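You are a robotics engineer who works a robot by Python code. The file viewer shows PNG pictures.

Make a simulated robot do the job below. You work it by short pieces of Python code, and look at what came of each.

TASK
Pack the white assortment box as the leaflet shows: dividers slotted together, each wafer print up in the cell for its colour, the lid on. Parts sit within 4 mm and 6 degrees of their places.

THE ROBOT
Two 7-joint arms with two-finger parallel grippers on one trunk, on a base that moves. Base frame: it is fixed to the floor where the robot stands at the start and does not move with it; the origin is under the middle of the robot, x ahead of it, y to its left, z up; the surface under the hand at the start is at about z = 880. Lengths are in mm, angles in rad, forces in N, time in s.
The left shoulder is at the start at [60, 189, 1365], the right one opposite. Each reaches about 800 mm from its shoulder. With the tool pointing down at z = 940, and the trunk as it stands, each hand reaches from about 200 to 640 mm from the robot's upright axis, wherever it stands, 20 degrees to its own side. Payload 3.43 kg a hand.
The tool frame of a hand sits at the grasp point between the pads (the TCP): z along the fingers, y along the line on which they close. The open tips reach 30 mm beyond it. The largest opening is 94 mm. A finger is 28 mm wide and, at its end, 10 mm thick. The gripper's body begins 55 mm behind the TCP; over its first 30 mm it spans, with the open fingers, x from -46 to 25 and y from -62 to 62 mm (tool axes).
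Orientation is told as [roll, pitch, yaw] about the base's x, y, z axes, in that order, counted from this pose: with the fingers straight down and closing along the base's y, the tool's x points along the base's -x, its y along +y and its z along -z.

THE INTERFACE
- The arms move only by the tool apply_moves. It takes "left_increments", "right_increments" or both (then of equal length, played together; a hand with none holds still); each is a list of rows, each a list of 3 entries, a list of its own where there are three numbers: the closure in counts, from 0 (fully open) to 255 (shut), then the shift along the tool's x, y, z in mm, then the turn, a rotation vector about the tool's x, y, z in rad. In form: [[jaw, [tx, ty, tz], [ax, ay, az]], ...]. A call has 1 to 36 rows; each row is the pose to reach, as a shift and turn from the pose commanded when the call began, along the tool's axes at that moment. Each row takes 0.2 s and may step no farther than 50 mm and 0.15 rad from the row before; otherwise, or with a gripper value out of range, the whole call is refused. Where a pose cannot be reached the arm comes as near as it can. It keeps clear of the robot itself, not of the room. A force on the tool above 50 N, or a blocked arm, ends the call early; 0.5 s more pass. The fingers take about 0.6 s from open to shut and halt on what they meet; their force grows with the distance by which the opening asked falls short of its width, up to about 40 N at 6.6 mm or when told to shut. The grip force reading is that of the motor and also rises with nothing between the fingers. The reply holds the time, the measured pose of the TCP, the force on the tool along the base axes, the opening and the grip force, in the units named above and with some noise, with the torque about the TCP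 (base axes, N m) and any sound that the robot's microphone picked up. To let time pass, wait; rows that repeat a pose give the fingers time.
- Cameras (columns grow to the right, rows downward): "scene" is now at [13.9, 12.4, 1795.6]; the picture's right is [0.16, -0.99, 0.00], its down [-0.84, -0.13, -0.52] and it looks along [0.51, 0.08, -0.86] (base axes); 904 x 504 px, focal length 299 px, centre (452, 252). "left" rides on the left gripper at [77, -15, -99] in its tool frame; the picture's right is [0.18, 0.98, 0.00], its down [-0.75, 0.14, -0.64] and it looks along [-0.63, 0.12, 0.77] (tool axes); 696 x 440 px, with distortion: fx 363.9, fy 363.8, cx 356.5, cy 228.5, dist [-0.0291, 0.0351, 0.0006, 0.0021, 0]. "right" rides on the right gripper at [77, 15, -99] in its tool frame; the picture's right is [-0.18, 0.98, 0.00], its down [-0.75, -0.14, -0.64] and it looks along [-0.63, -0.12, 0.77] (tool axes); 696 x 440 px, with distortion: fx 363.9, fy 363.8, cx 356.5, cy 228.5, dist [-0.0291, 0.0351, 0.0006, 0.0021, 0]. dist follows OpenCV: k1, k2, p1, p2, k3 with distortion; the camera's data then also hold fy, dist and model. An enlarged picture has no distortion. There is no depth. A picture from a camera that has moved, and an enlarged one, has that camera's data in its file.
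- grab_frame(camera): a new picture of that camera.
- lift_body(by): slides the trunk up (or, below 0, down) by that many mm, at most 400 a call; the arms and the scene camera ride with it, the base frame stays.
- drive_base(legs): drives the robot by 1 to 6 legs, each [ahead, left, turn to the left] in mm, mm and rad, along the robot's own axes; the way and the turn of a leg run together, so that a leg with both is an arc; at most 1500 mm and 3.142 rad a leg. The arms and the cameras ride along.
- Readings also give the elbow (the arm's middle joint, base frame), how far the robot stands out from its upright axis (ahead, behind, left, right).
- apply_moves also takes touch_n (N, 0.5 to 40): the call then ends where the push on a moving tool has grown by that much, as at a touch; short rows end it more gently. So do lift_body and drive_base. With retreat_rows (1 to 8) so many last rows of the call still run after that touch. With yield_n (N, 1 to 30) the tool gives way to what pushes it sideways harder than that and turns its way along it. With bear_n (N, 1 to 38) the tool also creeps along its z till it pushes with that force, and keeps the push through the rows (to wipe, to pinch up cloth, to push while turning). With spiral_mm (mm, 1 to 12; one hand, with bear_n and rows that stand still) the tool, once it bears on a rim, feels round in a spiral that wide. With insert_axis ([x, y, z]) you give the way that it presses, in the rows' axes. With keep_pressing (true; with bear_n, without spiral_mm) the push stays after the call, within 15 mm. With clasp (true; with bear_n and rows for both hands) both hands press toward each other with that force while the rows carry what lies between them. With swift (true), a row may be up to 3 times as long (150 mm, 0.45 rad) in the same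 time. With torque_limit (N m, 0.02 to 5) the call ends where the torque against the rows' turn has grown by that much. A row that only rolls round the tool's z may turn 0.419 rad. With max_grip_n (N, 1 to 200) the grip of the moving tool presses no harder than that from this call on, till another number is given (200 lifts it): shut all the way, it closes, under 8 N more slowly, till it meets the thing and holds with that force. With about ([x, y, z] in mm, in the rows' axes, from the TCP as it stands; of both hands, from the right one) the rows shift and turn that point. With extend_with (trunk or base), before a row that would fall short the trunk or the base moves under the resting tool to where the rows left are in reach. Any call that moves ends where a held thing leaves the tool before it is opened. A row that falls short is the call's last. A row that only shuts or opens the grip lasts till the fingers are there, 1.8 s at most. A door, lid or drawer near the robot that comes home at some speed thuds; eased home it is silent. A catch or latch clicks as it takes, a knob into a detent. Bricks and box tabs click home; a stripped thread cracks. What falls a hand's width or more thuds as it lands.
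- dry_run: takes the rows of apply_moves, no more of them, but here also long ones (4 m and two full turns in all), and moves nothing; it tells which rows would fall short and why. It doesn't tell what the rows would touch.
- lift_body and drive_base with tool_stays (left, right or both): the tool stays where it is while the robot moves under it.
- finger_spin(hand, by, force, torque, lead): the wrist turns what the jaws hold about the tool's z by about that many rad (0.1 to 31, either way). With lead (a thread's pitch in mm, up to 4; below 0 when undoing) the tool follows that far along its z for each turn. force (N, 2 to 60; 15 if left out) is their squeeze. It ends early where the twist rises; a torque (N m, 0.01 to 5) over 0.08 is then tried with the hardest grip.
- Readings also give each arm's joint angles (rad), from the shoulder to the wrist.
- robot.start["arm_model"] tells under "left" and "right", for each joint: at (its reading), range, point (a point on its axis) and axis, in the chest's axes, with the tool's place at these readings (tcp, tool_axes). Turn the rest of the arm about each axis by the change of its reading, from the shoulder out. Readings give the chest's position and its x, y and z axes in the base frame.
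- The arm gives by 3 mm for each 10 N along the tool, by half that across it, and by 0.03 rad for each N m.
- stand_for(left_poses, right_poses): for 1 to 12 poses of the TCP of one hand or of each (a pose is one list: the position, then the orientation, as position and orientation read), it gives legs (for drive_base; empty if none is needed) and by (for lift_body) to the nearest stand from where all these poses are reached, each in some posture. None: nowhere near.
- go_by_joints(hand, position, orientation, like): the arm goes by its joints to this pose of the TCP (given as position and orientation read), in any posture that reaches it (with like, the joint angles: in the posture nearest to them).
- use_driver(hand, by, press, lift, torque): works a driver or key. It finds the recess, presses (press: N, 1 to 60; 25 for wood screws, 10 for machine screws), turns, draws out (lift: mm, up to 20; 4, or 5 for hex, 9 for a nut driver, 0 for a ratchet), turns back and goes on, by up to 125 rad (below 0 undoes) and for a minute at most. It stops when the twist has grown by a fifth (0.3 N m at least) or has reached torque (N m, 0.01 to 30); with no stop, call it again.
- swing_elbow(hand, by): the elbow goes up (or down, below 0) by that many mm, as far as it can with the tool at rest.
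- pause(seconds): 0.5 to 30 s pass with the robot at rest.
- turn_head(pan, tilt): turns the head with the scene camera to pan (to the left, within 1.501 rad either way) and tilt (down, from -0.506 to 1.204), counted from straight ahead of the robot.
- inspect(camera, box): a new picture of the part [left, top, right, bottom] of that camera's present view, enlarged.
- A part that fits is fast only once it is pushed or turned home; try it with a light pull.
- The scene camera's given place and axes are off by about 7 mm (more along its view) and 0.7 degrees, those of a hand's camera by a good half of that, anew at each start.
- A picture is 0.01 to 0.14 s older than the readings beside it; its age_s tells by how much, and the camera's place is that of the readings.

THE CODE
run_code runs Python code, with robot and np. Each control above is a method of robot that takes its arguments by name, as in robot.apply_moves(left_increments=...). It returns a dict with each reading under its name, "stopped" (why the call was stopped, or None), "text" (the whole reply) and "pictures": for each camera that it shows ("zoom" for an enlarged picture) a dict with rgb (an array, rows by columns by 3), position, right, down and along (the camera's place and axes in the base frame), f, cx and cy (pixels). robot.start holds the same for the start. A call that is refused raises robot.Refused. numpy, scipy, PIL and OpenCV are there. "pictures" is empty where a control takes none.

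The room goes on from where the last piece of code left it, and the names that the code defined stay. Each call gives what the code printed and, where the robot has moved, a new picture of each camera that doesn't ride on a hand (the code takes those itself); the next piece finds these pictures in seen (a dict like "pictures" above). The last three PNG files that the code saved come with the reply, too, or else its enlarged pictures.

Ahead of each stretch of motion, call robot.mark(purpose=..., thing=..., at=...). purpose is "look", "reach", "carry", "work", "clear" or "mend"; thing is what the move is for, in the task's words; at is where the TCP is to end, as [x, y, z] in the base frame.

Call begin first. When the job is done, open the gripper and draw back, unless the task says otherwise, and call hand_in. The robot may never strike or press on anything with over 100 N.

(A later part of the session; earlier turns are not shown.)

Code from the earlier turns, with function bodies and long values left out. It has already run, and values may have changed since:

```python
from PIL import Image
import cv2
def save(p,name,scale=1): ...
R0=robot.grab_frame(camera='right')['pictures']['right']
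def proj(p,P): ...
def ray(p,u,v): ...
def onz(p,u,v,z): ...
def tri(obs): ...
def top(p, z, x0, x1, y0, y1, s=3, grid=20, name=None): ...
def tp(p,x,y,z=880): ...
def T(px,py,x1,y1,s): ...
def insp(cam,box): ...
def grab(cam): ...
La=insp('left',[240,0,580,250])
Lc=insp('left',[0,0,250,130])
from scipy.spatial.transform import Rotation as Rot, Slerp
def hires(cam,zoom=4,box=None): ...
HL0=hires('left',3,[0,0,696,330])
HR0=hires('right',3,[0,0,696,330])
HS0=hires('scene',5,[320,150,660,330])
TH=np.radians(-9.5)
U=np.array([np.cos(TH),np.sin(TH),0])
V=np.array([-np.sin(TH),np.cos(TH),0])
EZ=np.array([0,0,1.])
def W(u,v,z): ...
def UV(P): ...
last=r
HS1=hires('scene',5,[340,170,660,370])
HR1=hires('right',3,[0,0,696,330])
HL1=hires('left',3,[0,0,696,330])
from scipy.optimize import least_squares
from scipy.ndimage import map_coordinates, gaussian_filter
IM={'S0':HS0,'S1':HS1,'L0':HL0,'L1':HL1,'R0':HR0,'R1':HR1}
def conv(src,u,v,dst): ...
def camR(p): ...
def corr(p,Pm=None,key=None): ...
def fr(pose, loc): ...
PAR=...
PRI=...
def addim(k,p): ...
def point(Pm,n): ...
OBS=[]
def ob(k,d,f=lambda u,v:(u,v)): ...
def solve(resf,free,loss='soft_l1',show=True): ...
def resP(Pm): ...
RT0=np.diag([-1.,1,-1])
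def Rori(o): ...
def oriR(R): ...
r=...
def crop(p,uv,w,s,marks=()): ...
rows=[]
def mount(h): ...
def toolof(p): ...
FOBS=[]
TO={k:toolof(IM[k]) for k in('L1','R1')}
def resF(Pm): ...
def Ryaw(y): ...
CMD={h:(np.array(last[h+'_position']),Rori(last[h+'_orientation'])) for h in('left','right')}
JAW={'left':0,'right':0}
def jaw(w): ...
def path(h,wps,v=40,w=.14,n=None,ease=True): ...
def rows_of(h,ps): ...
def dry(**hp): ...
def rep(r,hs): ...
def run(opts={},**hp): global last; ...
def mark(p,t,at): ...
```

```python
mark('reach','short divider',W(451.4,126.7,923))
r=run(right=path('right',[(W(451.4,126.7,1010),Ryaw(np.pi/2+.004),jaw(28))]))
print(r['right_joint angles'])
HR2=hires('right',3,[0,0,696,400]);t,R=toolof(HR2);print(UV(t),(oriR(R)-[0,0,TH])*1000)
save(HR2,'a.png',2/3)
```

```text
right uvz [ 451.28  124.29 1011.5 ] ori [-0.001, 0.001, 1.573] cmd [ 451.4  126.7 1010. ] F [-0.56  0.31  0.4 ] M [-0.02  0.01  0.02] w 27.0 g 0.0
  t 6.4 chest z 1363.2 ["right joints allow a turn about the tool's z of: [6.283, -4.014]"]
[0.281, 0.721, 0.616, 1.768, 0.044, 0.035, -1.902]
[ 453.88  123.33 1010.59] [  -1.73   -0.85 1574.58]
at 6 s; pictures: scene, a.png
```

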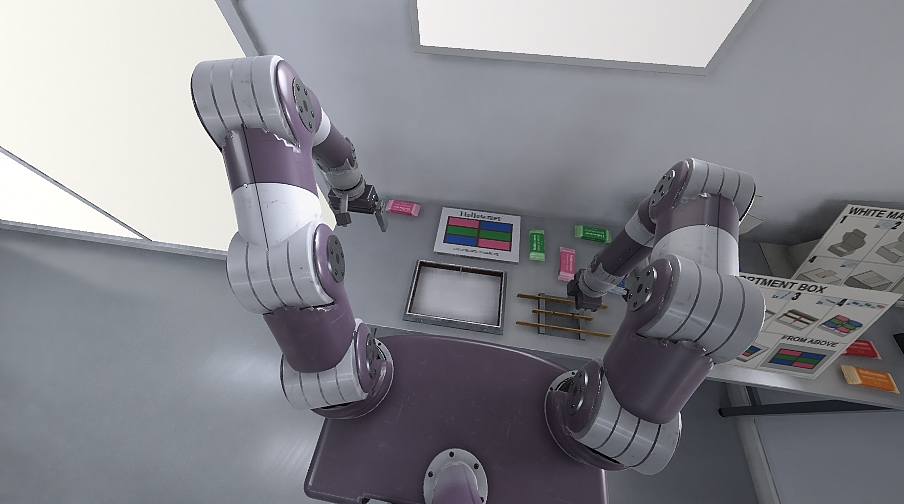

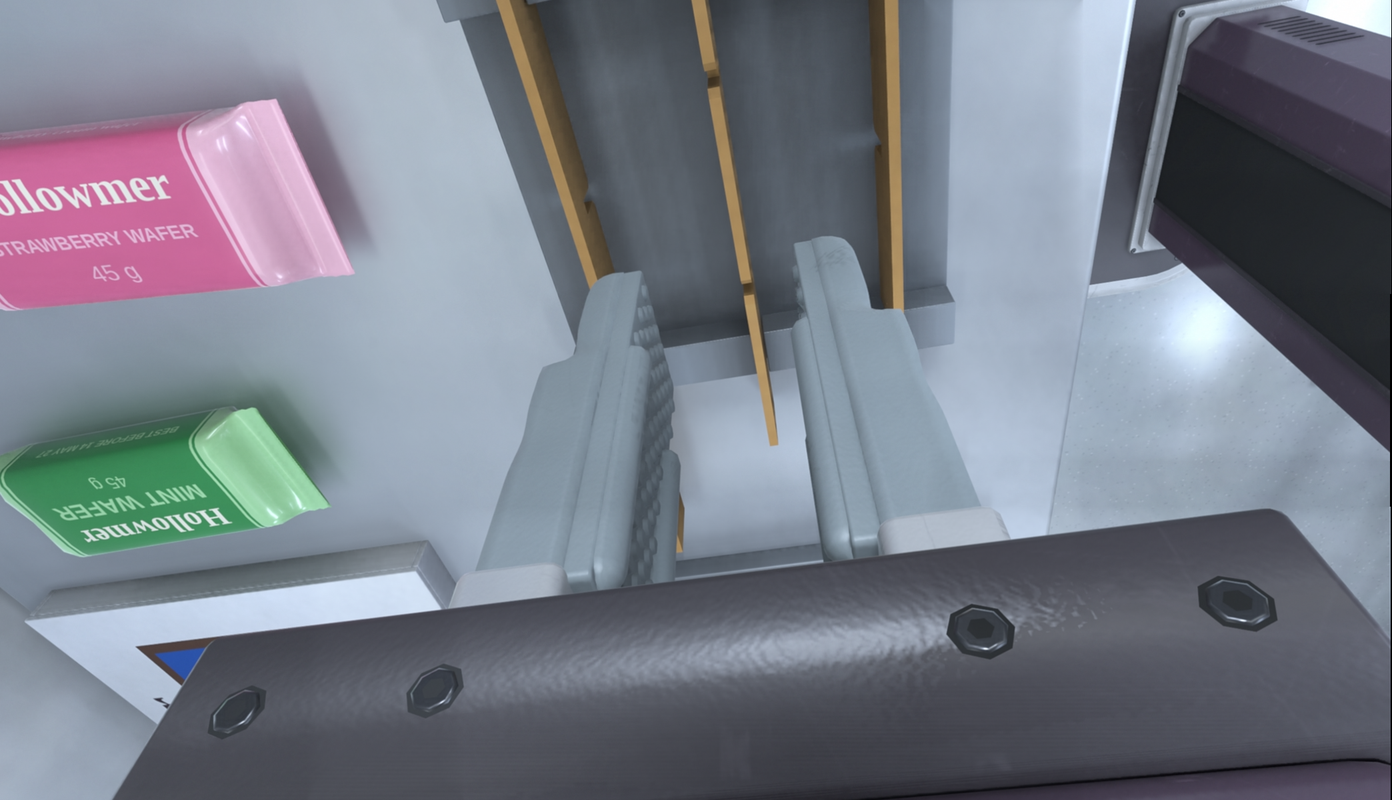

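```python
HS2=hires('scene',5,[380,190,640,350])
addim('R2',HR2);addim('S2',HS2);PAR['wall']=np.array([2.5])
def rect(pose,a,b,z,du=0):  # counter-clockwise seen from above
    c=fr(pose,np.array([[-a/2+du,-b/2,z],[a/2+du,-b/2,z],[a/2+du,b/2,z],[-a/2+du,b/2,z]]));return [(c[i],c[(i+1)%4]) for i in range(4)]
def edges(Pm,o):
    if o=='box':
        d=Pm['boxd'];w=Pm['wall'][0]
        return rect(Pm['box'],*d)+[(b,a) for a,b in rect(Pm['box'],d[0]-2*w,d[1]-2*w,d[2])]
    if o=='lid':
        d=Pm['lidd'];q=Pm['prt']
        return rect(Pm['lid'],*d)+[(b,a) for a,b in rect(Pm['lid'],q[0],q[1],d[2],q[2])]
    d=Pm['dd'];return rect(Pm[o],d[0],d[1] if o=='dS' else d[2],d[3])
def chan(p,kind):
    if kind not in p:
        a=p['rgb'].astype(np.float32);p[kind]=gaussian_filter(a.mean(2) if kind=='lum' else a[...,0]-a[...,2],.7)
    return p[kind]
def find_edge(p,q,A,B,kind,w,thr,inside=None,step=6):
    L=np.linalg.norm(B-A);e=(B-A)/L;nin=np.cross(EZ,e) if inside is None else inside;I=chan(p,kind);out=[]
    for s in (np.linspace(3/L,1-3/L,max(2,int(L/step))) if L>8 else [.4,.5,.6]):
        X=A+(B-A)*s;c=proj(q,X)
        if not(w+8<c[0]<I.shape[1]-w-8 and w+8<c[1]<I.shape[0]-w-8):continue
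        t=proj(q,X+e)-c;sc=np.linalg.norm(t);t/=sc;n=np.array([-t[1],t[0]])
        if n@(proj(q,X+nin)-c)<0:n=-n
        o=np.arange(-w-1,w+1.01,.25);al=np.linspace(-1,1,7)*sc*min(2.5,L*.15)
        pts=c+o[:,None,None]*n+al[None,:,None]*t
        g=np.gradient(map_coordinates(I,[pts[...,1],pts[...,0]],order=1).mean(1),.25);g=gaussian_filter(g,2)
        i=np.argmax(g)
        if g[i]>thr and 3<i<len(o)-4: out.append((s,c+o[i]*n,n,o[i]))
    return out
SEE={k:['box','lid','dS','dN','dF'] for k in IM}
EOBS={}
def detect(keys,w):
    for k in keys:
        p=IM[k];q=corr(p,PAR,k);EOBS[k]={}
        for o in SEE[k]:
            l=[]
            for i,(A,B) in enumerate(edges(PAR,o)):
                f=find_edge(p,q,A,B,'lum' if o in('box','lid') else 'org',w*(.6 if p['cam']=='scene' else 1),3.5)
                if len(f)<3 or (np.linalg.norm(B-A)>8 and len(f)<5):continue
                ss=np.array([a[0] for a in f]);oo=np.array([a[3] for a in f]);best=None
                for a in range(len(f)):
                    for b in range(a+1,len(f),2):
                        m=np.abs(oo-oo[a]-(oo[b]-oo[a])/(ss[b]-ss[a])*(ss-ss[a]))<.5
                        if best is None or m.sum()>best.sum():best=m
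                if best.sum()<(5 if np.linalg.norm(B-A)>8 else 3):continue
                wt=min(1,np.sqrt((4 if np.linalg.norm(B-A)>8 else 1.5)/best.sum()))
                l+=[(i,a[0],*a[1],*a[2],wt,wt) for a,m in zip(f,best) if m]
            if l:EOBS[k][o]=np.array(l)
def resE(Pm,keys=None,raw=False):
    E={};out=[]
    for k in (keys or EOBS):
        q=corr(IM[k],Pm,k)
        for o,a in EOBS[k].items():
            if o not in E:E[o]=np.array(edges(Pm,o))
            e=E[o][a[:,0].astype(int)];X=e[:,0]+(e[:,1]-e[:,0])*a[:,1:2]
            r=((proj(q,X)-a[:,2:4])*a[:,4:6]).sum(1)
            out.append((k,o,r) if raw else r*a[:,7]/.4)
    return out if raw else np.concatenate(out)
def rew(keys=None):
    for k,o,r in resE(PAR,keys,True): a=EOBS[k][o];a[:,7]=a[:,6]/np.sqrt(1+(r/.7)**4)
def overlay(p,q,segs,name=None,scale=1,box=None):
    im=p['rgb'].astype(np.uint8).copy()
    for A,B in segs:
        for c in proj(q,A+(B-A)*np.linspace(0,1,max(2,int(np.linalg.norm(B-A)/3)))[:,None]):
            if 0<=c[0]<im.shape[1] and 0<=c[1]<im.shape[0]:cv2.circle(im,(int(c[0]*8),int(c[1]*8)),8,(255,0,0),-1,cv2.LINE_AA,3)
    if box: im=im[box[1]:box[3],box[0]:box[2]]
    if name: save({'rgb':im},name,scale)
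    return im
ob('R2',{'dS.NL':(778,444),'dS.FL':(770,445),'lid.NR':(414,571),'lid.FR':(25,621),'prt.FR':(136,648)},lambda u,v:(u*1.5+.25,v*1.5+.25))
solve(lambda Pm:np.r_[resP(Pm),resF(Pm)],[k for k in PAR if k!='wall'],show=False)
for w in(4,2.5):
    detect(list(IM),w)
    for it in range(2):
        solve(lambda Pm:np.r_[resP(Pm)*.5,resF(Pm),resE(Pm)],list(PAR),show=(w<3 and it==1));rew()
print([(k,o,len(r),round(float(np.sqrt((r**2).mean())),2)) for k,o,r in resE(PAR,None,True)])
q=corr(HR2,PAR,'R2')
for uv in((1180,90),(1391,195),(1155,200),(1391,395),(1148,230),(1391,450),(1190,45)):
    o,d=ray(q,uv[0]*1.5,uv[1]*1.5);o=UV(o);d=UV(d);print(uv,[ (o+d*(v-o[1])/d[1]).round(0) for v in(340,400,460)])
overlay(HR2,q,sum([edges(PAR,o) for o in SEE['R2']],[]),'a.png',2/3);
```

```text
cam_scene [ -2.69   2.09   3.34 -14.02  -2.4   -0.8 ] [0.6  0.73 1.06 0.81 0.72 0.68]
cam_left [-0.72 -1.08  6.33 -2.53 -0.62  1.9 ] [0.16 0.46 0.86 0.87 0.83 0.71]
cam_right [-3.68  3.05  7.12 -6.28  0.39 -0.73] [0.13 0.46 0.85 0.73 0.63 0.63]
box [471.13 457.61   3.58] [0.33 0.23 0.64]
boxd [188.3  285.57 913.25] [0.15 0.21 0.89]
lid [713.09 415.73   3.56] [0.4  0.26 0.67]
lidd [196.61 293.92 896.37] [0.2  0.22 0.92]
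prt [120.1  240.37   0.41] [0.14 0.2  0.05]
dS [452.34 126.83   3.52] [0.29 0.23 0.75]
dN [407.84 126.18   3.7 ] [0.29 0.23 0.67]
dF [497.45 127.04   3.53] [0.29 0.23 0.71]
dd [  3.16 181.26 278.32 906.4  883.54] [0.02 0.16 0.19 0.89 1.14]
im_S0 [-0.04 -0.03  0.1  -0.02  0.51  0.05] 
im_S1 [ 0.09  0.1  -0.17 -0.09 -0.12 -0.13] 
im_L0 [ 0.07  0.02 -0.04 -0.17  0.21  0.43] 
im_L1 [ 0.04 -0.13 -0.17  0.25 -0.05 -0.55] 
im_R0 [ 0.01  0.09 -0.66 -0.08  0.94  0.14] 
im_R1 [ 0.2   0.33  0.98 -0.58 -0.33 -0.56] 
fin [13.49 47.26 29.82] [0.1  0.24 0.68]
im_R2 [ 0.27 -0.21 -0.04  0.42 -0.12  0.24] 
im_S2 [-0.05 -0.07  0.08  0.06 -0.4   0.07] 
wall [3.01] [0.03]
[('S0', 'box', 198, 0.17), ('S0', 'lid', 260, 0.08), ('S0', 'dS', 65, 0.17), ('S0', 'dN', 95, 0.1), ('S0', 'dF', 90, 0.13), ('S1', 'box', 267, 0.28), ('S1', 'lid', 248, 0.1), ('S1', 'dS', 63, 0.16), ('S1', 'dN', 97, 0.09), ('S1', 'dF', 98, 0.07), ('L0', 'box', 272, 0.51), ('L0', 'lid', 188, 0.21), ('L0', 'dS', 40, 0.15), ('L0', 'dN', 19, 0.11), ('L0', 'dF', 64, 0.14), ('L1', 'box', 80, 0.18), ('L1', 'lid', 109, 0.16), ('R0', 'box', 55, 0.18), ('R0', 'lid', 8, 0.09), ('R0', 'dS', 46, 0.2), ('R0', 'dN', 97, 0.23), ('R0', 'dF', 58, 0.2), ('R1', 'box', 123, 0.15), ('R1', 'lid', 177, 0.25), ('R1', 'dS', 59, 0.2), ('R1', 'dN', 97, 0.22), ('R1', 'dF', 96, 0.18), ('R2', 'lid', 79, 0.46), ('R2', 'dS', 40, 0.16), ('R2', 'dN', 27, 0.15), ('R2', 'dF', 29, 0.2), ('S2', 'box', 273, 0.28), ('S2', 'lid', 280, 0.1), ('S2', 'dS', 63, 0.14), ('S2', 'dN', 97, 0.07), ('S2', 'dF', 69, 0.09)]
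(1180, 90) [array([ -4., 340., 268.]), array([-98., 400.,  94.]), array([-191.,  460.,  -81.])]
(1391, 195) [array([-13., 340., 570.]), array([-108.,  400.,  458.]), array([-203.,  460.,  346.])]
(1155, 200) [array([128., 340., 513.]), array([ 62., 400., 390.]), array([ -4., 460., 266.])]
(1391, 395) [array([129., 340., 788.]), array([ 63., 400., 722.]), array([ -3., 460., 655.])]
(1148, 230) [array([154., 340., 562.]), array([ 94., 400., 449.]), array([ 34., 460., 336.])]
(1391, 450) [array([155., 340., 828.]), array([ 95., 400., 770.]), array([ 34., 460., 712.])]
(1190, 45) [array([-83., 340., 122.]), array([-192.,  400.,  -83.]), array([-302.,  460., -288.])]
at 6 s; pictures: a.png
```

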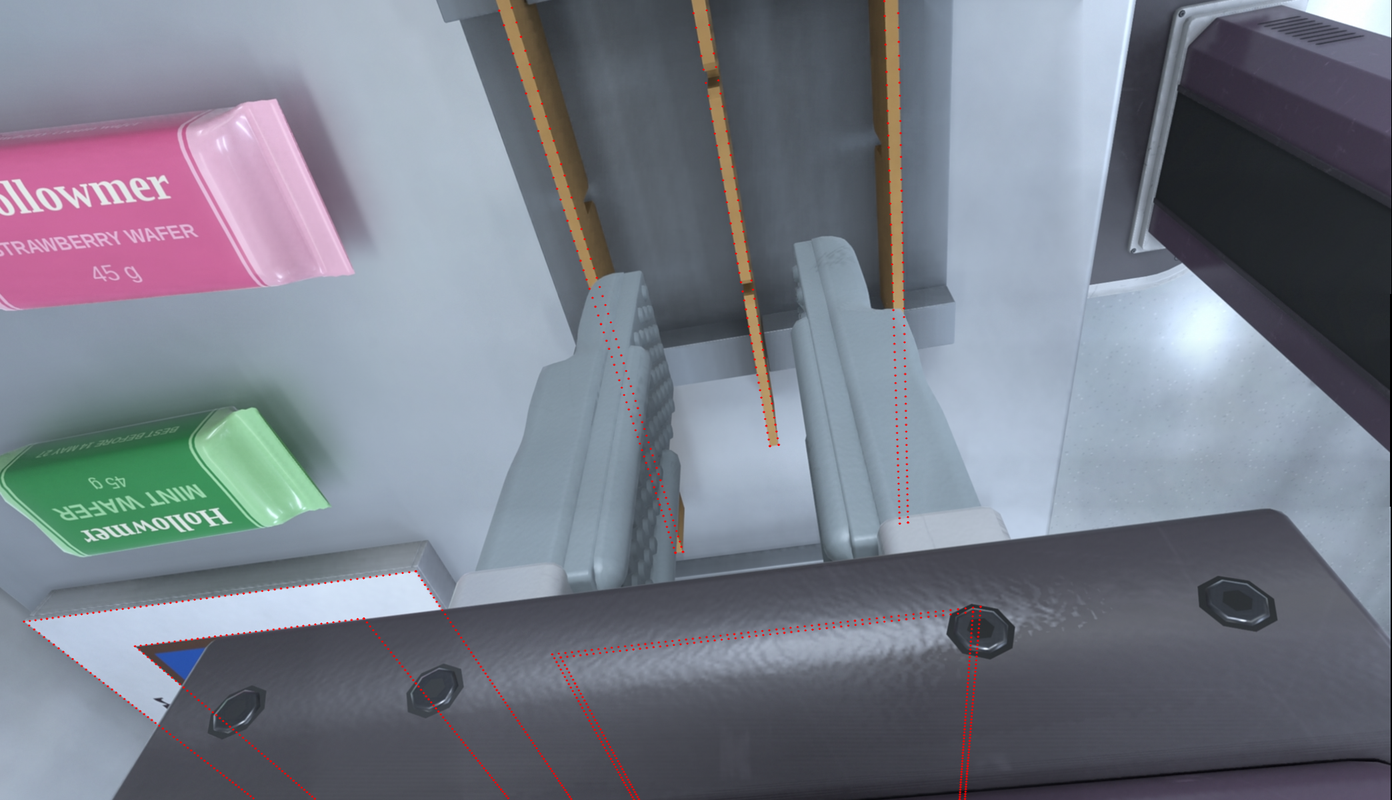

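```python
def sync(h,show=True):
    p=grab(h);t,R=toolof(p)
    if show: print(h,'cam-derived',UV(t),(oriR(R)-[0,0,TH])*1000,'minus cmd',UV(t-CMD[h][0]))
    return t,R
CMD['right']=sync('right')
YB=.0036
r=run(right=path('right',[(W(452.3,126.8,922.4),Ryaw(np.pi/2+YB),jaw(20))],v=25))
sync('right')
HR3=hires('right',3,[150,0,550,330]);addim('R3',HR3);SEE['R3']=['dS','dN','dF']
overlay(HR3,corr(HR3),sum([edges(PAR,o) for o in SEE['R3']],[]),'a.png',1);
```

```text
right cam-derived [ 453.88  123.33 1010.59] [  -1.73   -0.85 1574.58] minus cmd [ 2.48 -3.37  0.59]
right uvz [449.5  126.42 922.8 ] ori [0.006, 0.0, 1.575] cmd [452.3 126.8 922.4] F [-0.2  -0.03  0.6 ] M [ 0.01 -0.02 -0.05] w 21.2 g 0.1
  t 7.8 chest z 1364.1 ["right joints allow a turn about the tool's z of: [6.283, -4.014]"]
right cam-derived [450.31 126.6  921.81] [   8.03   -1.63 1577.8 ] minus cmd [-1.99 -0.2  -0.59]
at 8 s; pictures: scene, a.png
```

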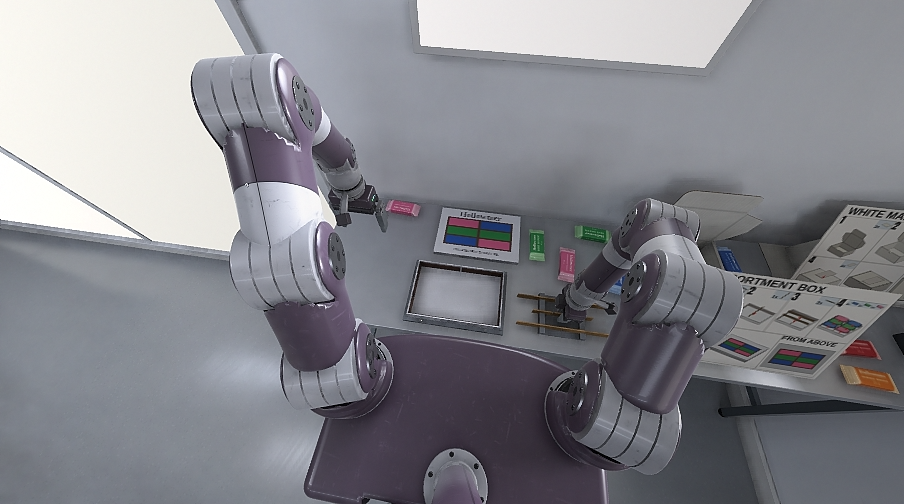

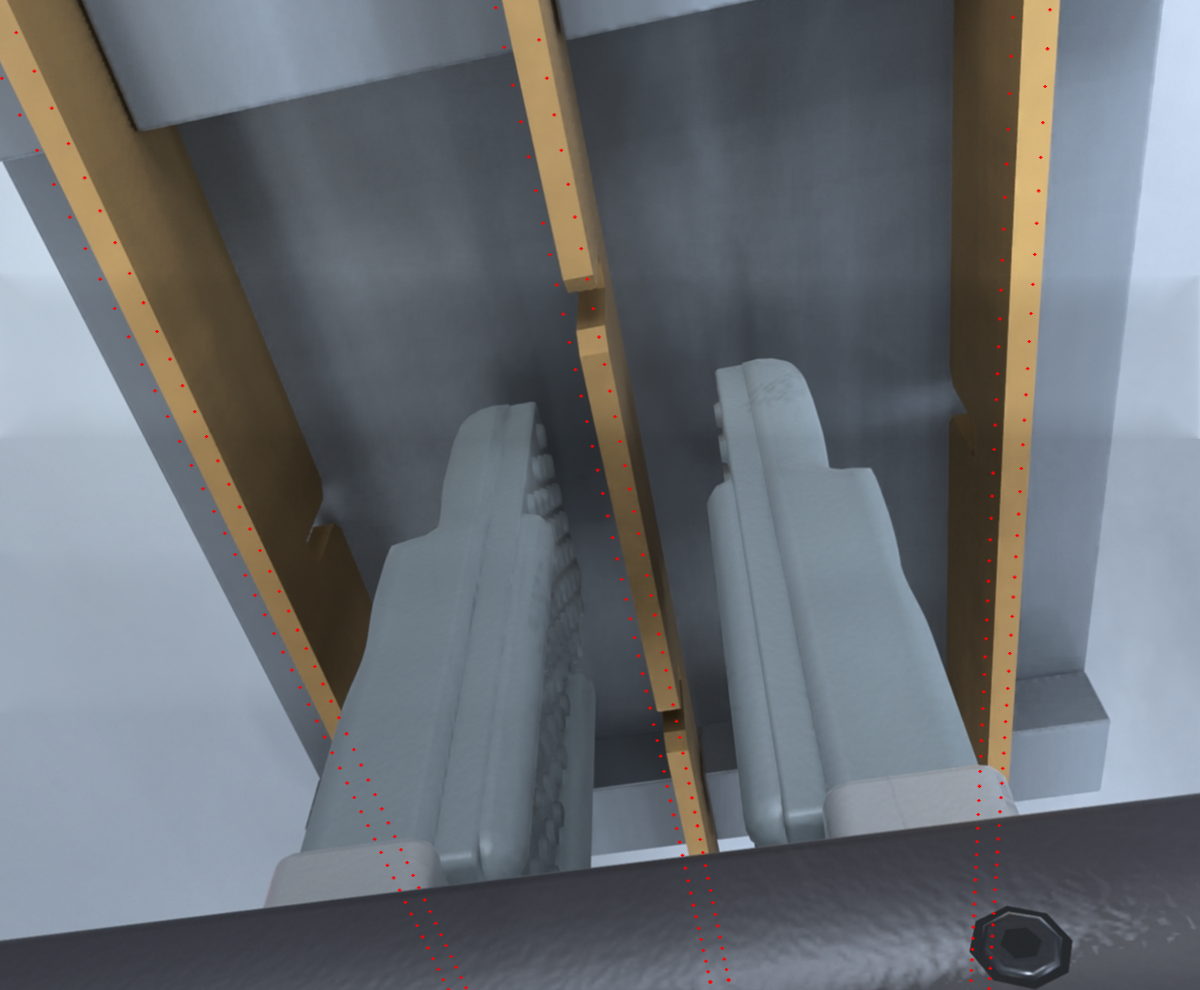

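```python
PAR['notch']=np.array([30.2,4.3])
_edges0=edges
def edges(Pm,o):
    E=_edges0(Pm,o)
    if o=='dS':
        t=Pm['dd'][0]/2;z=Pm['dd'][3];c,hw=Pm['notch']
        for cc in(-c,c):
            a=fr(Pm[o],np.array([[t,cc-hw,z],[-t,cc-hw,z],[-t,cc+hw,z],[t,cc+hw,z]]));E+=[(a[0],a[1]),(a[2],a[3])]
    return E
def addim(k,p,see=None):
    IM[k]=p;PAR['im_'+k]=np.zeros(6);PRI['im_'+k]=(np.zeros(6),np.array([.7,.7,.7,1.3,1.3,1.3]))
    if see:SEE[k]=see
for k in IM: PRI['im_'+k]=(np.zeros(6),np.array([.7,.7,.7,1.3,1.3,1.3]))
q=corr(HR3)
print([UV(onz(q,*uv,906.4)) for uv in((578,279),(593,355),(668,709),(678,751))])
q=corr(HR2,PAR,'R2')
print([UV(onz(q,uv[0]*1.5,uv[1]*1.5,906.4)) for uv in((711,66),(715,88),(747,282),(749,295))])
def locate(k,ws=(14,5,2.5),extra=[]):
    for w in ws:
        detect([k],w)
        for it in range(2):
            solve(lambda Pm:resE(Pm,[k]),['im_'+k]+extra,show=False)
            if w<6: rew([k])
    print(k,PAR['im_'+k],[(o,sorted(set(EOBS[k][o][:,0].astype(int).tolist())),round(float(np.sqrt((r**2).mean())),2)) for k,o,r in resE(PAR,[k],True)])
def tooltrue(k):
    p=IM[k];a=corr(p);b=corr(p,PAR,k);D=camR(b)@camR(a).T;t,R=toolof(p)
    t=b['position']+D@(t-a['position']);R=D@R
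    print(k,'tool',UV(t),(oriR(R)-[0,0,TH])*1000);return t,R
locate('R3');tooltrue('R3')
def full(show=True):
    detect(list(IM),3)
    for it in range(2):
        solve(lambda Pm:np.r_[resP(Pm)*.5,resF(Pm),resE(Pm)],list(PAR),show=False);rew()
    if show:
        for k in PAR:print(k,PAR[k])
full();tooltrue('R3');tooltrue('R2');print(set(EOBS['R3']['dS'][:,0]))
```

```text
[array([451.76,  94.44, 906.4 ]), array([451.81, 102.59, 906.4 ]), array([451.41, 153.67, 906.4 ]), array([451.2 , 161.73, 906.4 ])]
[array([452.01,  94.2 , 906.4 ]), array([451.93,  99.28, 906.4 ]), array([451.99, 153.32, 906.4 ]), array([452.04, 157.67, 906.4 ])]
R3 [-0.29  0.92  1.2  -0.83 -1.95  1.02] [('dS', [1, 3, 5], 0.24), ('dN', [1, 3], 0.24), ('dF', [1, 3], 0.24)]
R3 tool [451.09 128.05 921.53] [   7.07   -2.28 1575.77]
cam_scene [ -2.56   2.26   2.57 -13.84  -2.16  -0.47]
cam_left [-0.66 -0.94  5.85 -1.98 -1.16  2.1 ]
cam_right [-3.58  3.15  6.42 -6.22 -0.79 -0.22]
box [470.91 457.25   3.18]
boxd [188.39 285.66 913.65]
lid [712.97 415.26   3.19]
lidd [196.7  293.99 896.74]
prt [120.14 240.44   0.37]
dS [452.02 126.45   3.28]
dN [407.49 125.77   3.22]
dF [497.16 126.6    3.28]
dd [  3.14 181.38 278.43 906.73 883.92]
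im_S0 [-0.14 -0.11 -0.11 -0.27  0.58  0.04]
im_S1 [ 0.33  0.28 -0.08  0.11 -0.35 -0.1 ]
im_L0 [-0.05  0.15 -0.28 -0.15  0.2   0.41]
im_L1 [-0.08 -0.02 -0.11  0.06 -0.14 -0.77]
im_R0 [-0.07  0.06 -1.19 -0.31  0.68 -0.47]
im_R1 [-0.11  0.45  1.2  -0.48  0.26 -0.81]
fin [13.55 47.47 29.86]
im_R2 [ 0.54 -0.23  0.04  1.02  0.35 -0.03]
im_S2 [-0.22 -0.14  0.21 -0.   -0.25  0.05]
wall [3.03]
im_R3 [-0.26  0.14  0.77 -0.67 -1.09  0.77]
notch [31.15  4.43]
R3 tool [450.8  127.2  921.35] [   7.58   -2.22 1576.51]
R2 tool [ 453.26  123.19 1010.34] [  -1.3     0.1  1574.83]
{np.float64(1.0), np.float64(3.0), np.float64(5.0)}
at 8 s; pictures: none, as the robot has not moved
```

```python
edges=_edges0
_point0=point
def point(Pm,n):
    if n.startswith('nS.'):
        i=int(n[3]);c,hw=Pm['notch'];return fr(Pm['dS'],[0,[-c-hw,-c+hw,c-hw,c+hw][i],Pm['dd'][3]])
    return _point0(Pm,n)
PAR['notch']=np.array([29.6,4.05])
ob('R3',{'nS.0':(578,279),'nS.1':(593,355),'nS.2':(668,709),'nS.3':(678,751)})
ob('R2',{'nS.0':(711,66),'nS.2':(747,282)},lambda u,v:(u*1.5,v*1.5))
full(False)
for k in('cam_right','box','boxd','dS','dd','notch','im_R3'):print(k,PAR[k])
print(resP(PAR)[-12:]*1.2)
t,R=tooltrue('R3');print('divider top centre in tool',R.T@(fr(PAR['dS'],[0,0,PAR['dd'][3]])-t))
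```

```text
cam_right [-3.62  3.26  5.38 -6.56 -0.58 -0.19]
box [470.56 457.39   3.34]
boxd [188.37 285.64 914.56]
dS [451.66 126.58   3.39]
dd [  3.14 181.32 278.4  907.72 884.85]
notch [29.48  3.88]
im_R3 [-0.18 -0.55  0.07 -0.25 -0.98  0.88]
[ 0.5   1.72  0.63 -1.89  0.07  0.1  -1.42 -1.17 -3.3  -3.23 -1.86 -3.26]
R3 tool [450.53 126.21 921.42] [   7.81   -1.83 1576.5 ]
divider top centre in tool [-0.34 -1.25 13.69]
at 8 s; pictures: none, as the robot has not moved
```

```python
CMD['right']=(t,R)
g=W(451.66,126.55,921.4);Rg=Ryaw(np.pi/2+.0034)
r=run(right=[(g,Rg,jaw(14)),(g,Rg,255)])
HR4=hires('right',3,[150,0,550,330]);addim('R4',HR4,['dN','dF']);locate('R4');t,R=tooltrue('R4')
overlay(HR4,corr(HR4,PAR,'R4'),sum([edges(PAR,o) for o in SEE['R3']],[]),'a.png',1);
```

```text
right uvz [449.19 127.08 922.  ] ori [-0.005, 0.003, 1.574] cmd [451.66 126.55 921.4 ] F [0.77 0.23 0.  ] M [ 0.   -0.02 -0.05] w 2.1 g 40.1
  t 8.4 chest z 1363.8 ["right joints allow a turn about the tool's z of: [6.283, -4.014]"]
R4 [-0.82 -0.45  0.78 -0.67  1.45 -1.92] [('dN', [1, 3], 0.2), ('dF', [1, 3], 0.13)]
R4 tool [451.83 126.97 922.03] [  -6.67    1.05 1576.03]
at 8 s; pictures: scene, a.png
```

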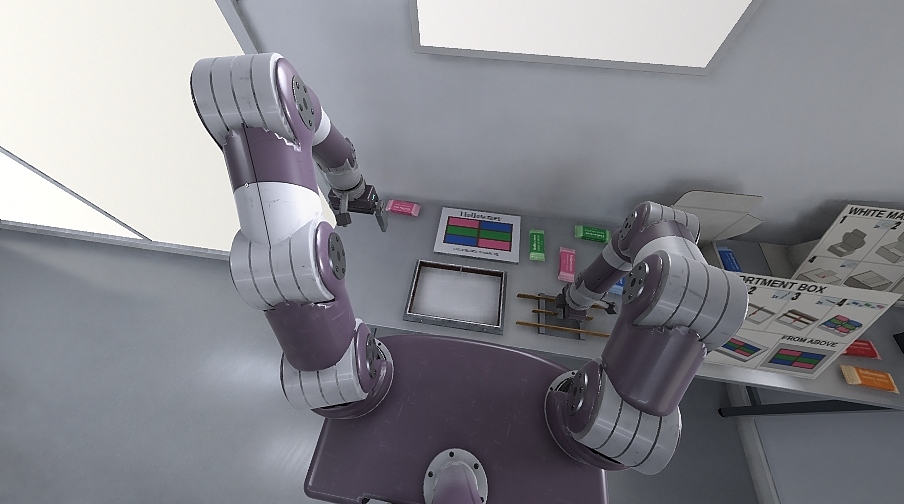

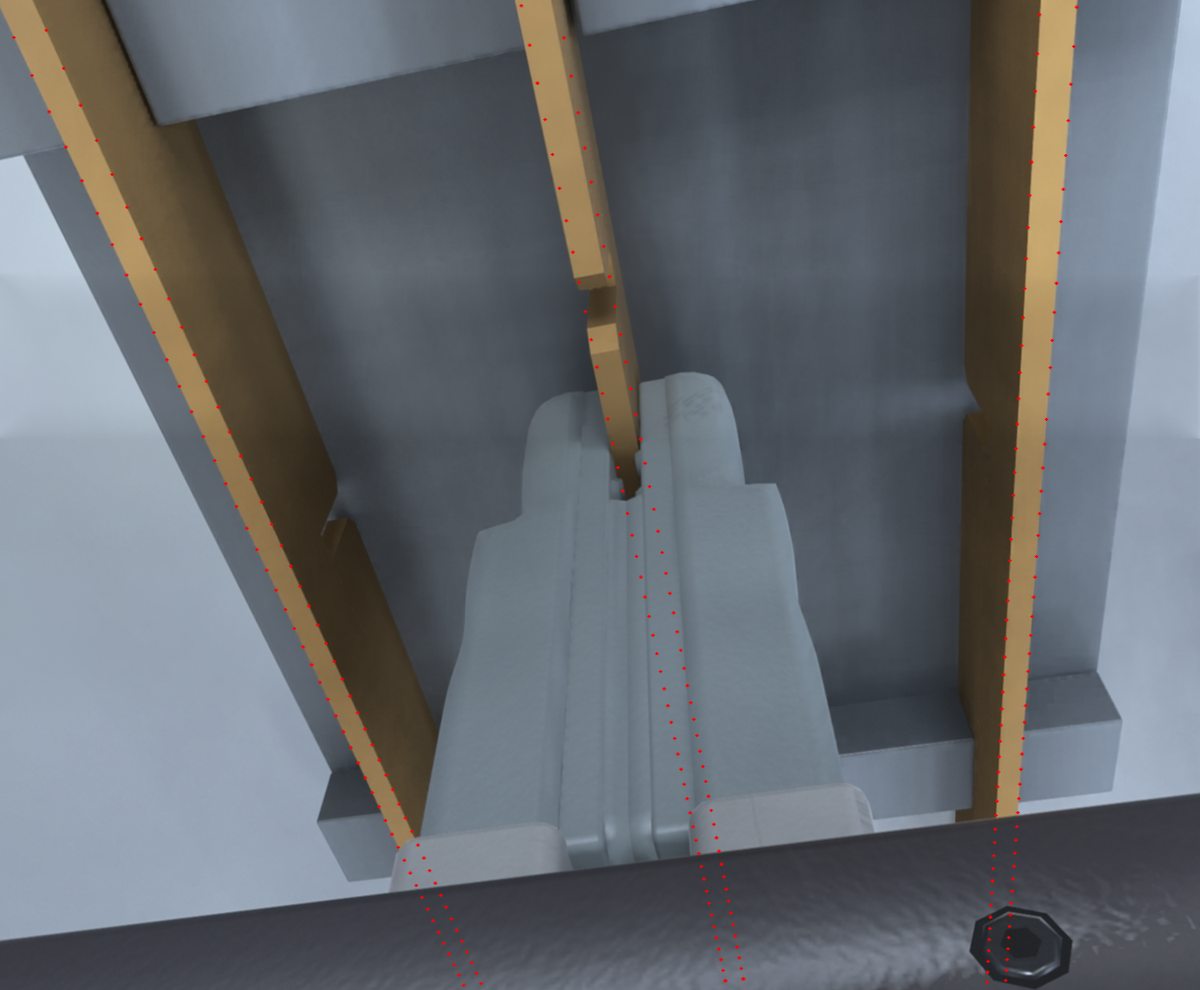

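```python
def Rz(a): return Rot.from_rotvec([0,0,a]).as_matrix()
def objT(pose,z,extra=0): return fr(pose,[0,0,z]),Rz(TH+pose[2]*1e-3+extra)
def hold(tR,oT): return tR[1].T@(oT[0]-tR[0]),tR[1].T@oT[1]
def toolfor(oT,H): R=oT[1]@H[1].T;return oT[0]-R@H[0],R
HOLD=hold((t,R),objT(PAR['dS'],PAR['dd'][3]));print(HOLD[0])
CMD['right']=(t,R)
DH=PAR['dd'][3]-PAR['dd'][4]
g,Rg=toolfor(objT(PAR['box'],PAR['boxd'][2]+4+DH,-np.pi/2),HOLD)
mark('carry','short divider',g-EZ*36)
r=run(right=path('right',[(t+EZ*50,R,255)],v=18)[:-1]+path('right',[(t+EZ*55,R,255),(g+EZ*22,Rg,255),(g,Rg,255)],v=32)[2:])
sync('right')
HS5=hires('scene',6,[395,245,520,340]);addim('S5',HS5,['box']);locate('S5',(6,3))
HR5=hires('right',3,[0,0,696,330]);addim('R5',HR5,['box']);locate('R5',(10,4,2.5));t,R=tooltrue('R5')
def divsegs(oT,L):
    th=PAR['dd'][0]/2;c=[oT[0]+oT[1]@[a*th,b*L/2,-z*DH] for z in(0,1) for a,b in((-1,-1),(1,-1),(1,1),(-1,1))]
    return [(c[i],c[(i+1)%4]) for i in range(4)]+[(c[4+i],c[4+(i+1)%4]) for i in range(4)]+[(c[i],c[i+4]) for i in range(4)]
oT=(t+R@HOLD[0],R@HOLD[1])
overlay(HR5,corr(HR5,PAR,'R5'),edges(PAR,'box')+divsegs(oT,PAR['dd'][1])[:4],'a.png',2/3);
save(HS5,'b.png',2)
```

```text
[ 0.37  0.27 14.31]
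right uvz [471.46 457.49 955.8 ] ori [-0.009, 0.002, 0.006] cmd [470.94 457.22 955.75] F [-0.49 -0.08  0.2 ] M [-0.04 -0.02  0.01] w 2.1 g 40.2
  t 12.9 chest z 1364.0 ["right joints allow a turn about the tool's z of: [2.269, -3.665]"]
right cam-derived [471.77 456.31 957.68] [-9.64  0.84  2.92] minus cmd [ 0.83 -0.91  1.94]
S5 [-0.21 -0.13 -0.08  0.05 -0.52  0.14] [('box', [0, 1, 2, 3, 4, 5, 6, 7], 0.77)]
R5 [ 0.44  0.34 -0.13 -0.56 -0.78 -3.55] [('box', [1, 2, 5, 6], 0.98)]
R5 tool [472.05 456.58 958.03] [-12.58   0.84   5.14]
at 13 s; pictures: scene, a.png, b.png
```

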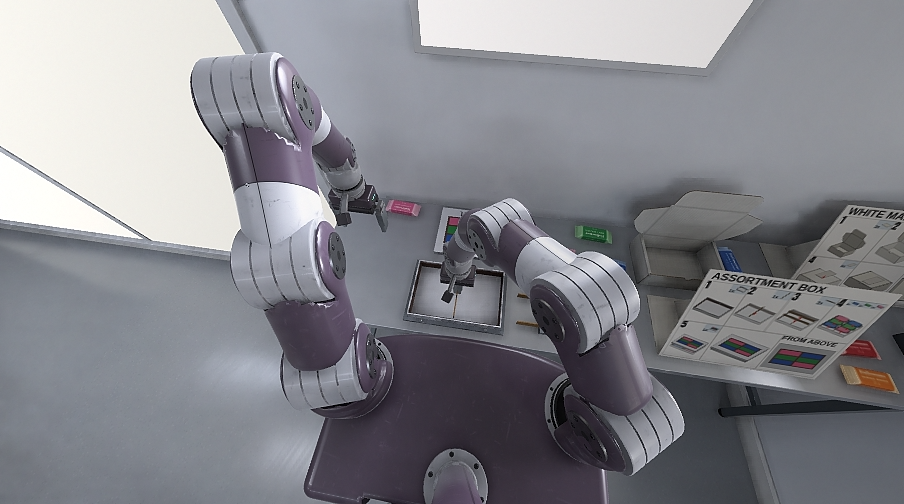

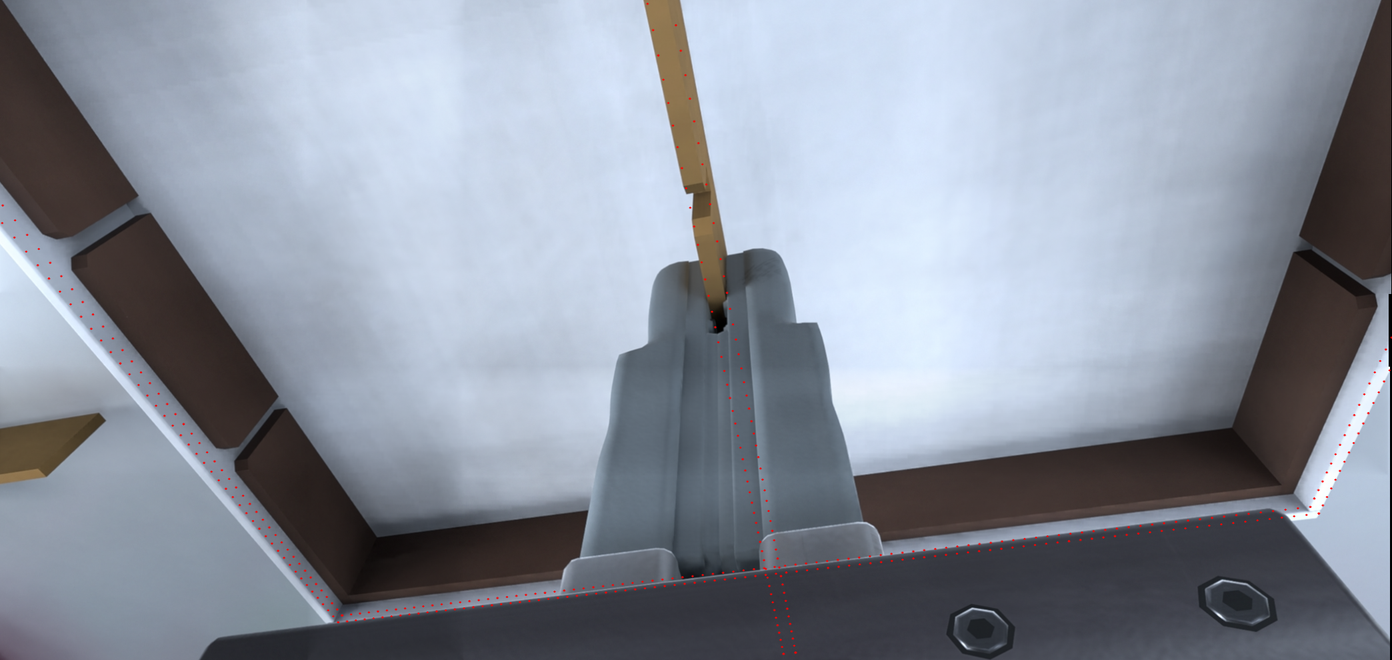

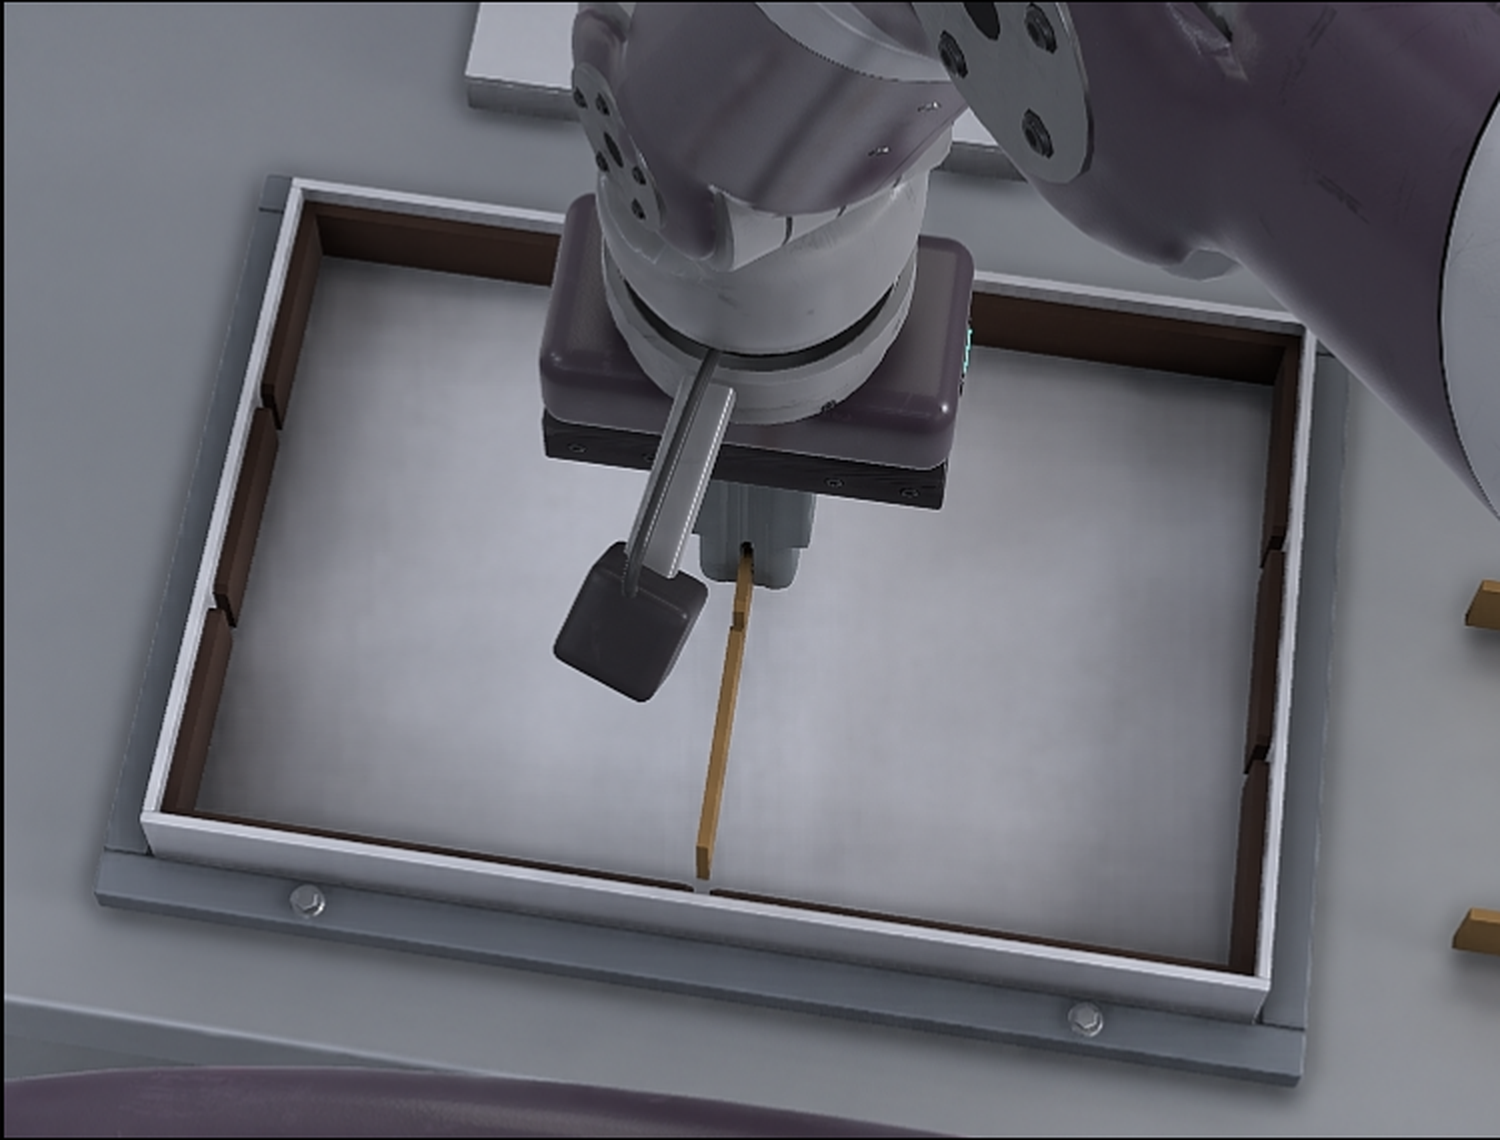

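```python
q=corr(HS5,PAR,'S5');q5=corr(HR5)
print(UV(tri([(q,322/2,255/2),(q5,1234*1.5,427*1.5),(corr(HL0,PAR,'L0'),*conv(La,862/2,795/2,HL0))])[0]),UV(tri([(q,1273/2,386/2),(q5,376*1.5,537*1.5),(corr(HL0,PAR,'L0'),*conv(La,193/2,598/2,HL0))])[0]))
PAR['floor']=np.array([176,273.3,883.5])
def edges(Pm,o):
    E=_edges0(Pm,o)
    if o=='box':E+=rect(Pm['box'],*Pm['floor'])
    return E
_point1=point
def point(Pm,n):
    if n.startswith('fl.'):
        d=Pm['floor'];return fr(Pm['box'],[{'N':-1,'F':1}[n[3]]*d[0]/2,{'L':1,'R':-1}[n[4]]*d[1]/2,d[2]])
    if n.startswith('sl.'):   # slot bottom corners on the end walls
        i=int(n[4]);c,hw=Pm['slot'];d=Pm['floor'];return fr(Pm['box'],[[-c-hw,-c+hw,c-hw,c+hw][i],{'L':1,'R':-1}[n[3]]*d[1]/2,d[2]])
    return _point1(Pm,n)
PAR['slot']=np.array([29.6,2.2])
ob('R5',{'fl.FL':(1234,427),'fl.FR':(376,537),'sl.R0':(138,195),'sl.R1':(149,213),'sl.R2':(278,397),'sl.R3':(286,409),'sl.L2':(1300,236),'sl.L3':(1295,252),'box.FL':(1319,518)},lambda u,v:(u*1.5+.25,v*1.5+.25))
ob('S5',{'fl.FL':(322,255),'fl.FR':(1273,386)},lambda u,v:(u/2-.25,v/2-.25))
ob('L0',{'fl.FL':(862,795),'fl.FR':(193,598)},lambda u,v:conv(La,u/2-.5,v/2-.5,HL0))
del EOBS['R5']
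solve(lambda Pm:np.r_[resP(Pm),resF(Pm),resE(Pm)],list(PAR),show=False)
full()
print([(k,o,sorted(set(EOBS[k][o][:,0].astype(int).tolist())),round(float(np.sqrt((r**2).mean())),2)) for k,o,r in resE(PAR,['R5','S5','L0'],True)])
t,R=tooltrue('R5');HOLD=hold(tooltrue('R4'),objT(PAR['dS'],PAR['dd'][3]));print(HOLD[0])
DH=PAR['dd'][3]-PAR['dd'][4]
oT=(t+R@HOLD[0],R@HOLD[1]);print(UV(oT[0]))
overlay(HR5,corr(HR5,PAR,'R5'),edges(PAR,'box')+divsegs(oT,PAR['dd'][1])[:4],'a.png',2/3);
def cropov(p,q,P,w,s,segs):
    uv=proj(q,P);im=crop(p,uv,w,s)
    for A,B in segs:
        for c in (proj(q,A+(B-A)*np.linspace(0,1,max(2,int(np.linalg.norm(B-A)/1.5)))[:,None])-uv)*s+w*s/2:
            if 0<=c[0]<im.shape[1] and 0<=c[1]<im.shape[0]:cv2.circle(im,(int(c[0]*8),int(c[1]*8)),8,(255,0,0),-1,cv2.LINE_AA,3)
    return im
HL5=hires('left',6,[0,0,200,110]);addim('L5',HL5,['box','lid']);locate('L5',(10,4))
sg=edges(PAR,'box')+divsegs(oT,PAR['dd'][1])
a=cropov(HS5,corr(HS5,PAR,'S5'),fr(PAR['box'],[-88,0,922]),80,8,sg);b=cropov(HL5,corr(HL5,PAR,'L5'),fr(PAR['box'],[88,0,922]),320,2,sg)
Image.fromarray(np.hstack([a,b])).save('b.png')
```

```text
[556.76 593.03 884.3 ] [555.26 322.47 887.61]
cam_scene [ -2.82   1.97   1.96 -13.91  -2.01  -0.43]
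cam_left [-0.64 -0.92  4.83 -2.71 -1.39  1.96]
cam_right [-3.72  3.28  5.39 -6.46  0.18 -0.61]
box [470.31 457.     3.15]
boxd [188.17 285.31 915.25]
lid [712.1  415.05   3.19]
lidd [196.48 293.68 898.36]
prt [120.01 240.16   0.37]
dS [451.39 126.55   3.28]
dN [406.91 125.88   3.13]
dF [496.46 126.71   3.28]
dd [  3.13 181.12 278.12 908.39 885.51]
im_S0 [-0.3  -0.06  0.02 -0.14  0.53  0.06]
im_S1 [ 0.52  0.22 -0.15 -0.02 -0.26 -0.06]
im_L0 [ 0.19  0.3  -0.23  0.    0.02  0.55]
im_L1 [-0.54 -0.3  -0.1  -0.05 -0.1  -0.94]
im_R0 [ 0.06  0.35 -1.12  0.02  0.42  0.05]
im_R1 [-0.17  0.63  1.01 -0.4  -0.71 -0.38]
fin [13.65 47.81 29.9 ]
im_R2 [ 1.09  0.25 -0.16  0.13  0.26  0.62]
im_S2 [-0.05 -0.21  0.09 -0.15 -0.15  0.04]
wall [3.03]
im_R3 [ 0.17 -0.22 -0.37 -0.33 -1.62  1.43]
notch [29.45  3.88]
im_R4 [-0.52 -0.15  0.33 -0.68  1.03 -1.28]
im_S5 [-0.21  0.07  0.06  0.14 -0.15 -0.04]
im_R5 [ 0.8  -0.46  0.93  0.82  1.66 -1.12]
floor [174.31 271.4  883.55]
slot [29.65  2.11]
[('R5', 'box', [0, 2, 4, 8, 9], 0.2), ('S5', 'box', [0, 1, 2, 3, 4, 5, 7, 8, 9, 10], 0.21), ('L0', 'box', [0, 1, 2, 3, 4, 5, 6, 7, 8, 9, 10, 11], 0.48), ('L0', 'lid', [0, 2, 3, 4, 5, 6, 7], 0.19), ('L0', 'dS', [1, 3], 0.21), ('L0', 'dN', [1, 2, 3], 0.15), ('L0', 'dF', [1, 3], 0.12)]
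R5 tool [472.11 457.24 956.61] [-8.95  1.56  4.85]
R4 tool [451.57 126.96 922.57] [  -6.59    1.02 1575.28]
[ 0.4   0.28 14.17]
[471.68 457.39 942.43]
L5 [-0.04 -0.42  0.87 -1.16  0.22 -0.75] [('box', [1, 5, 9], 0.32), ('lid', [3, 7], 0.3)]
at 13 s; pictures: a.png, b.png
```

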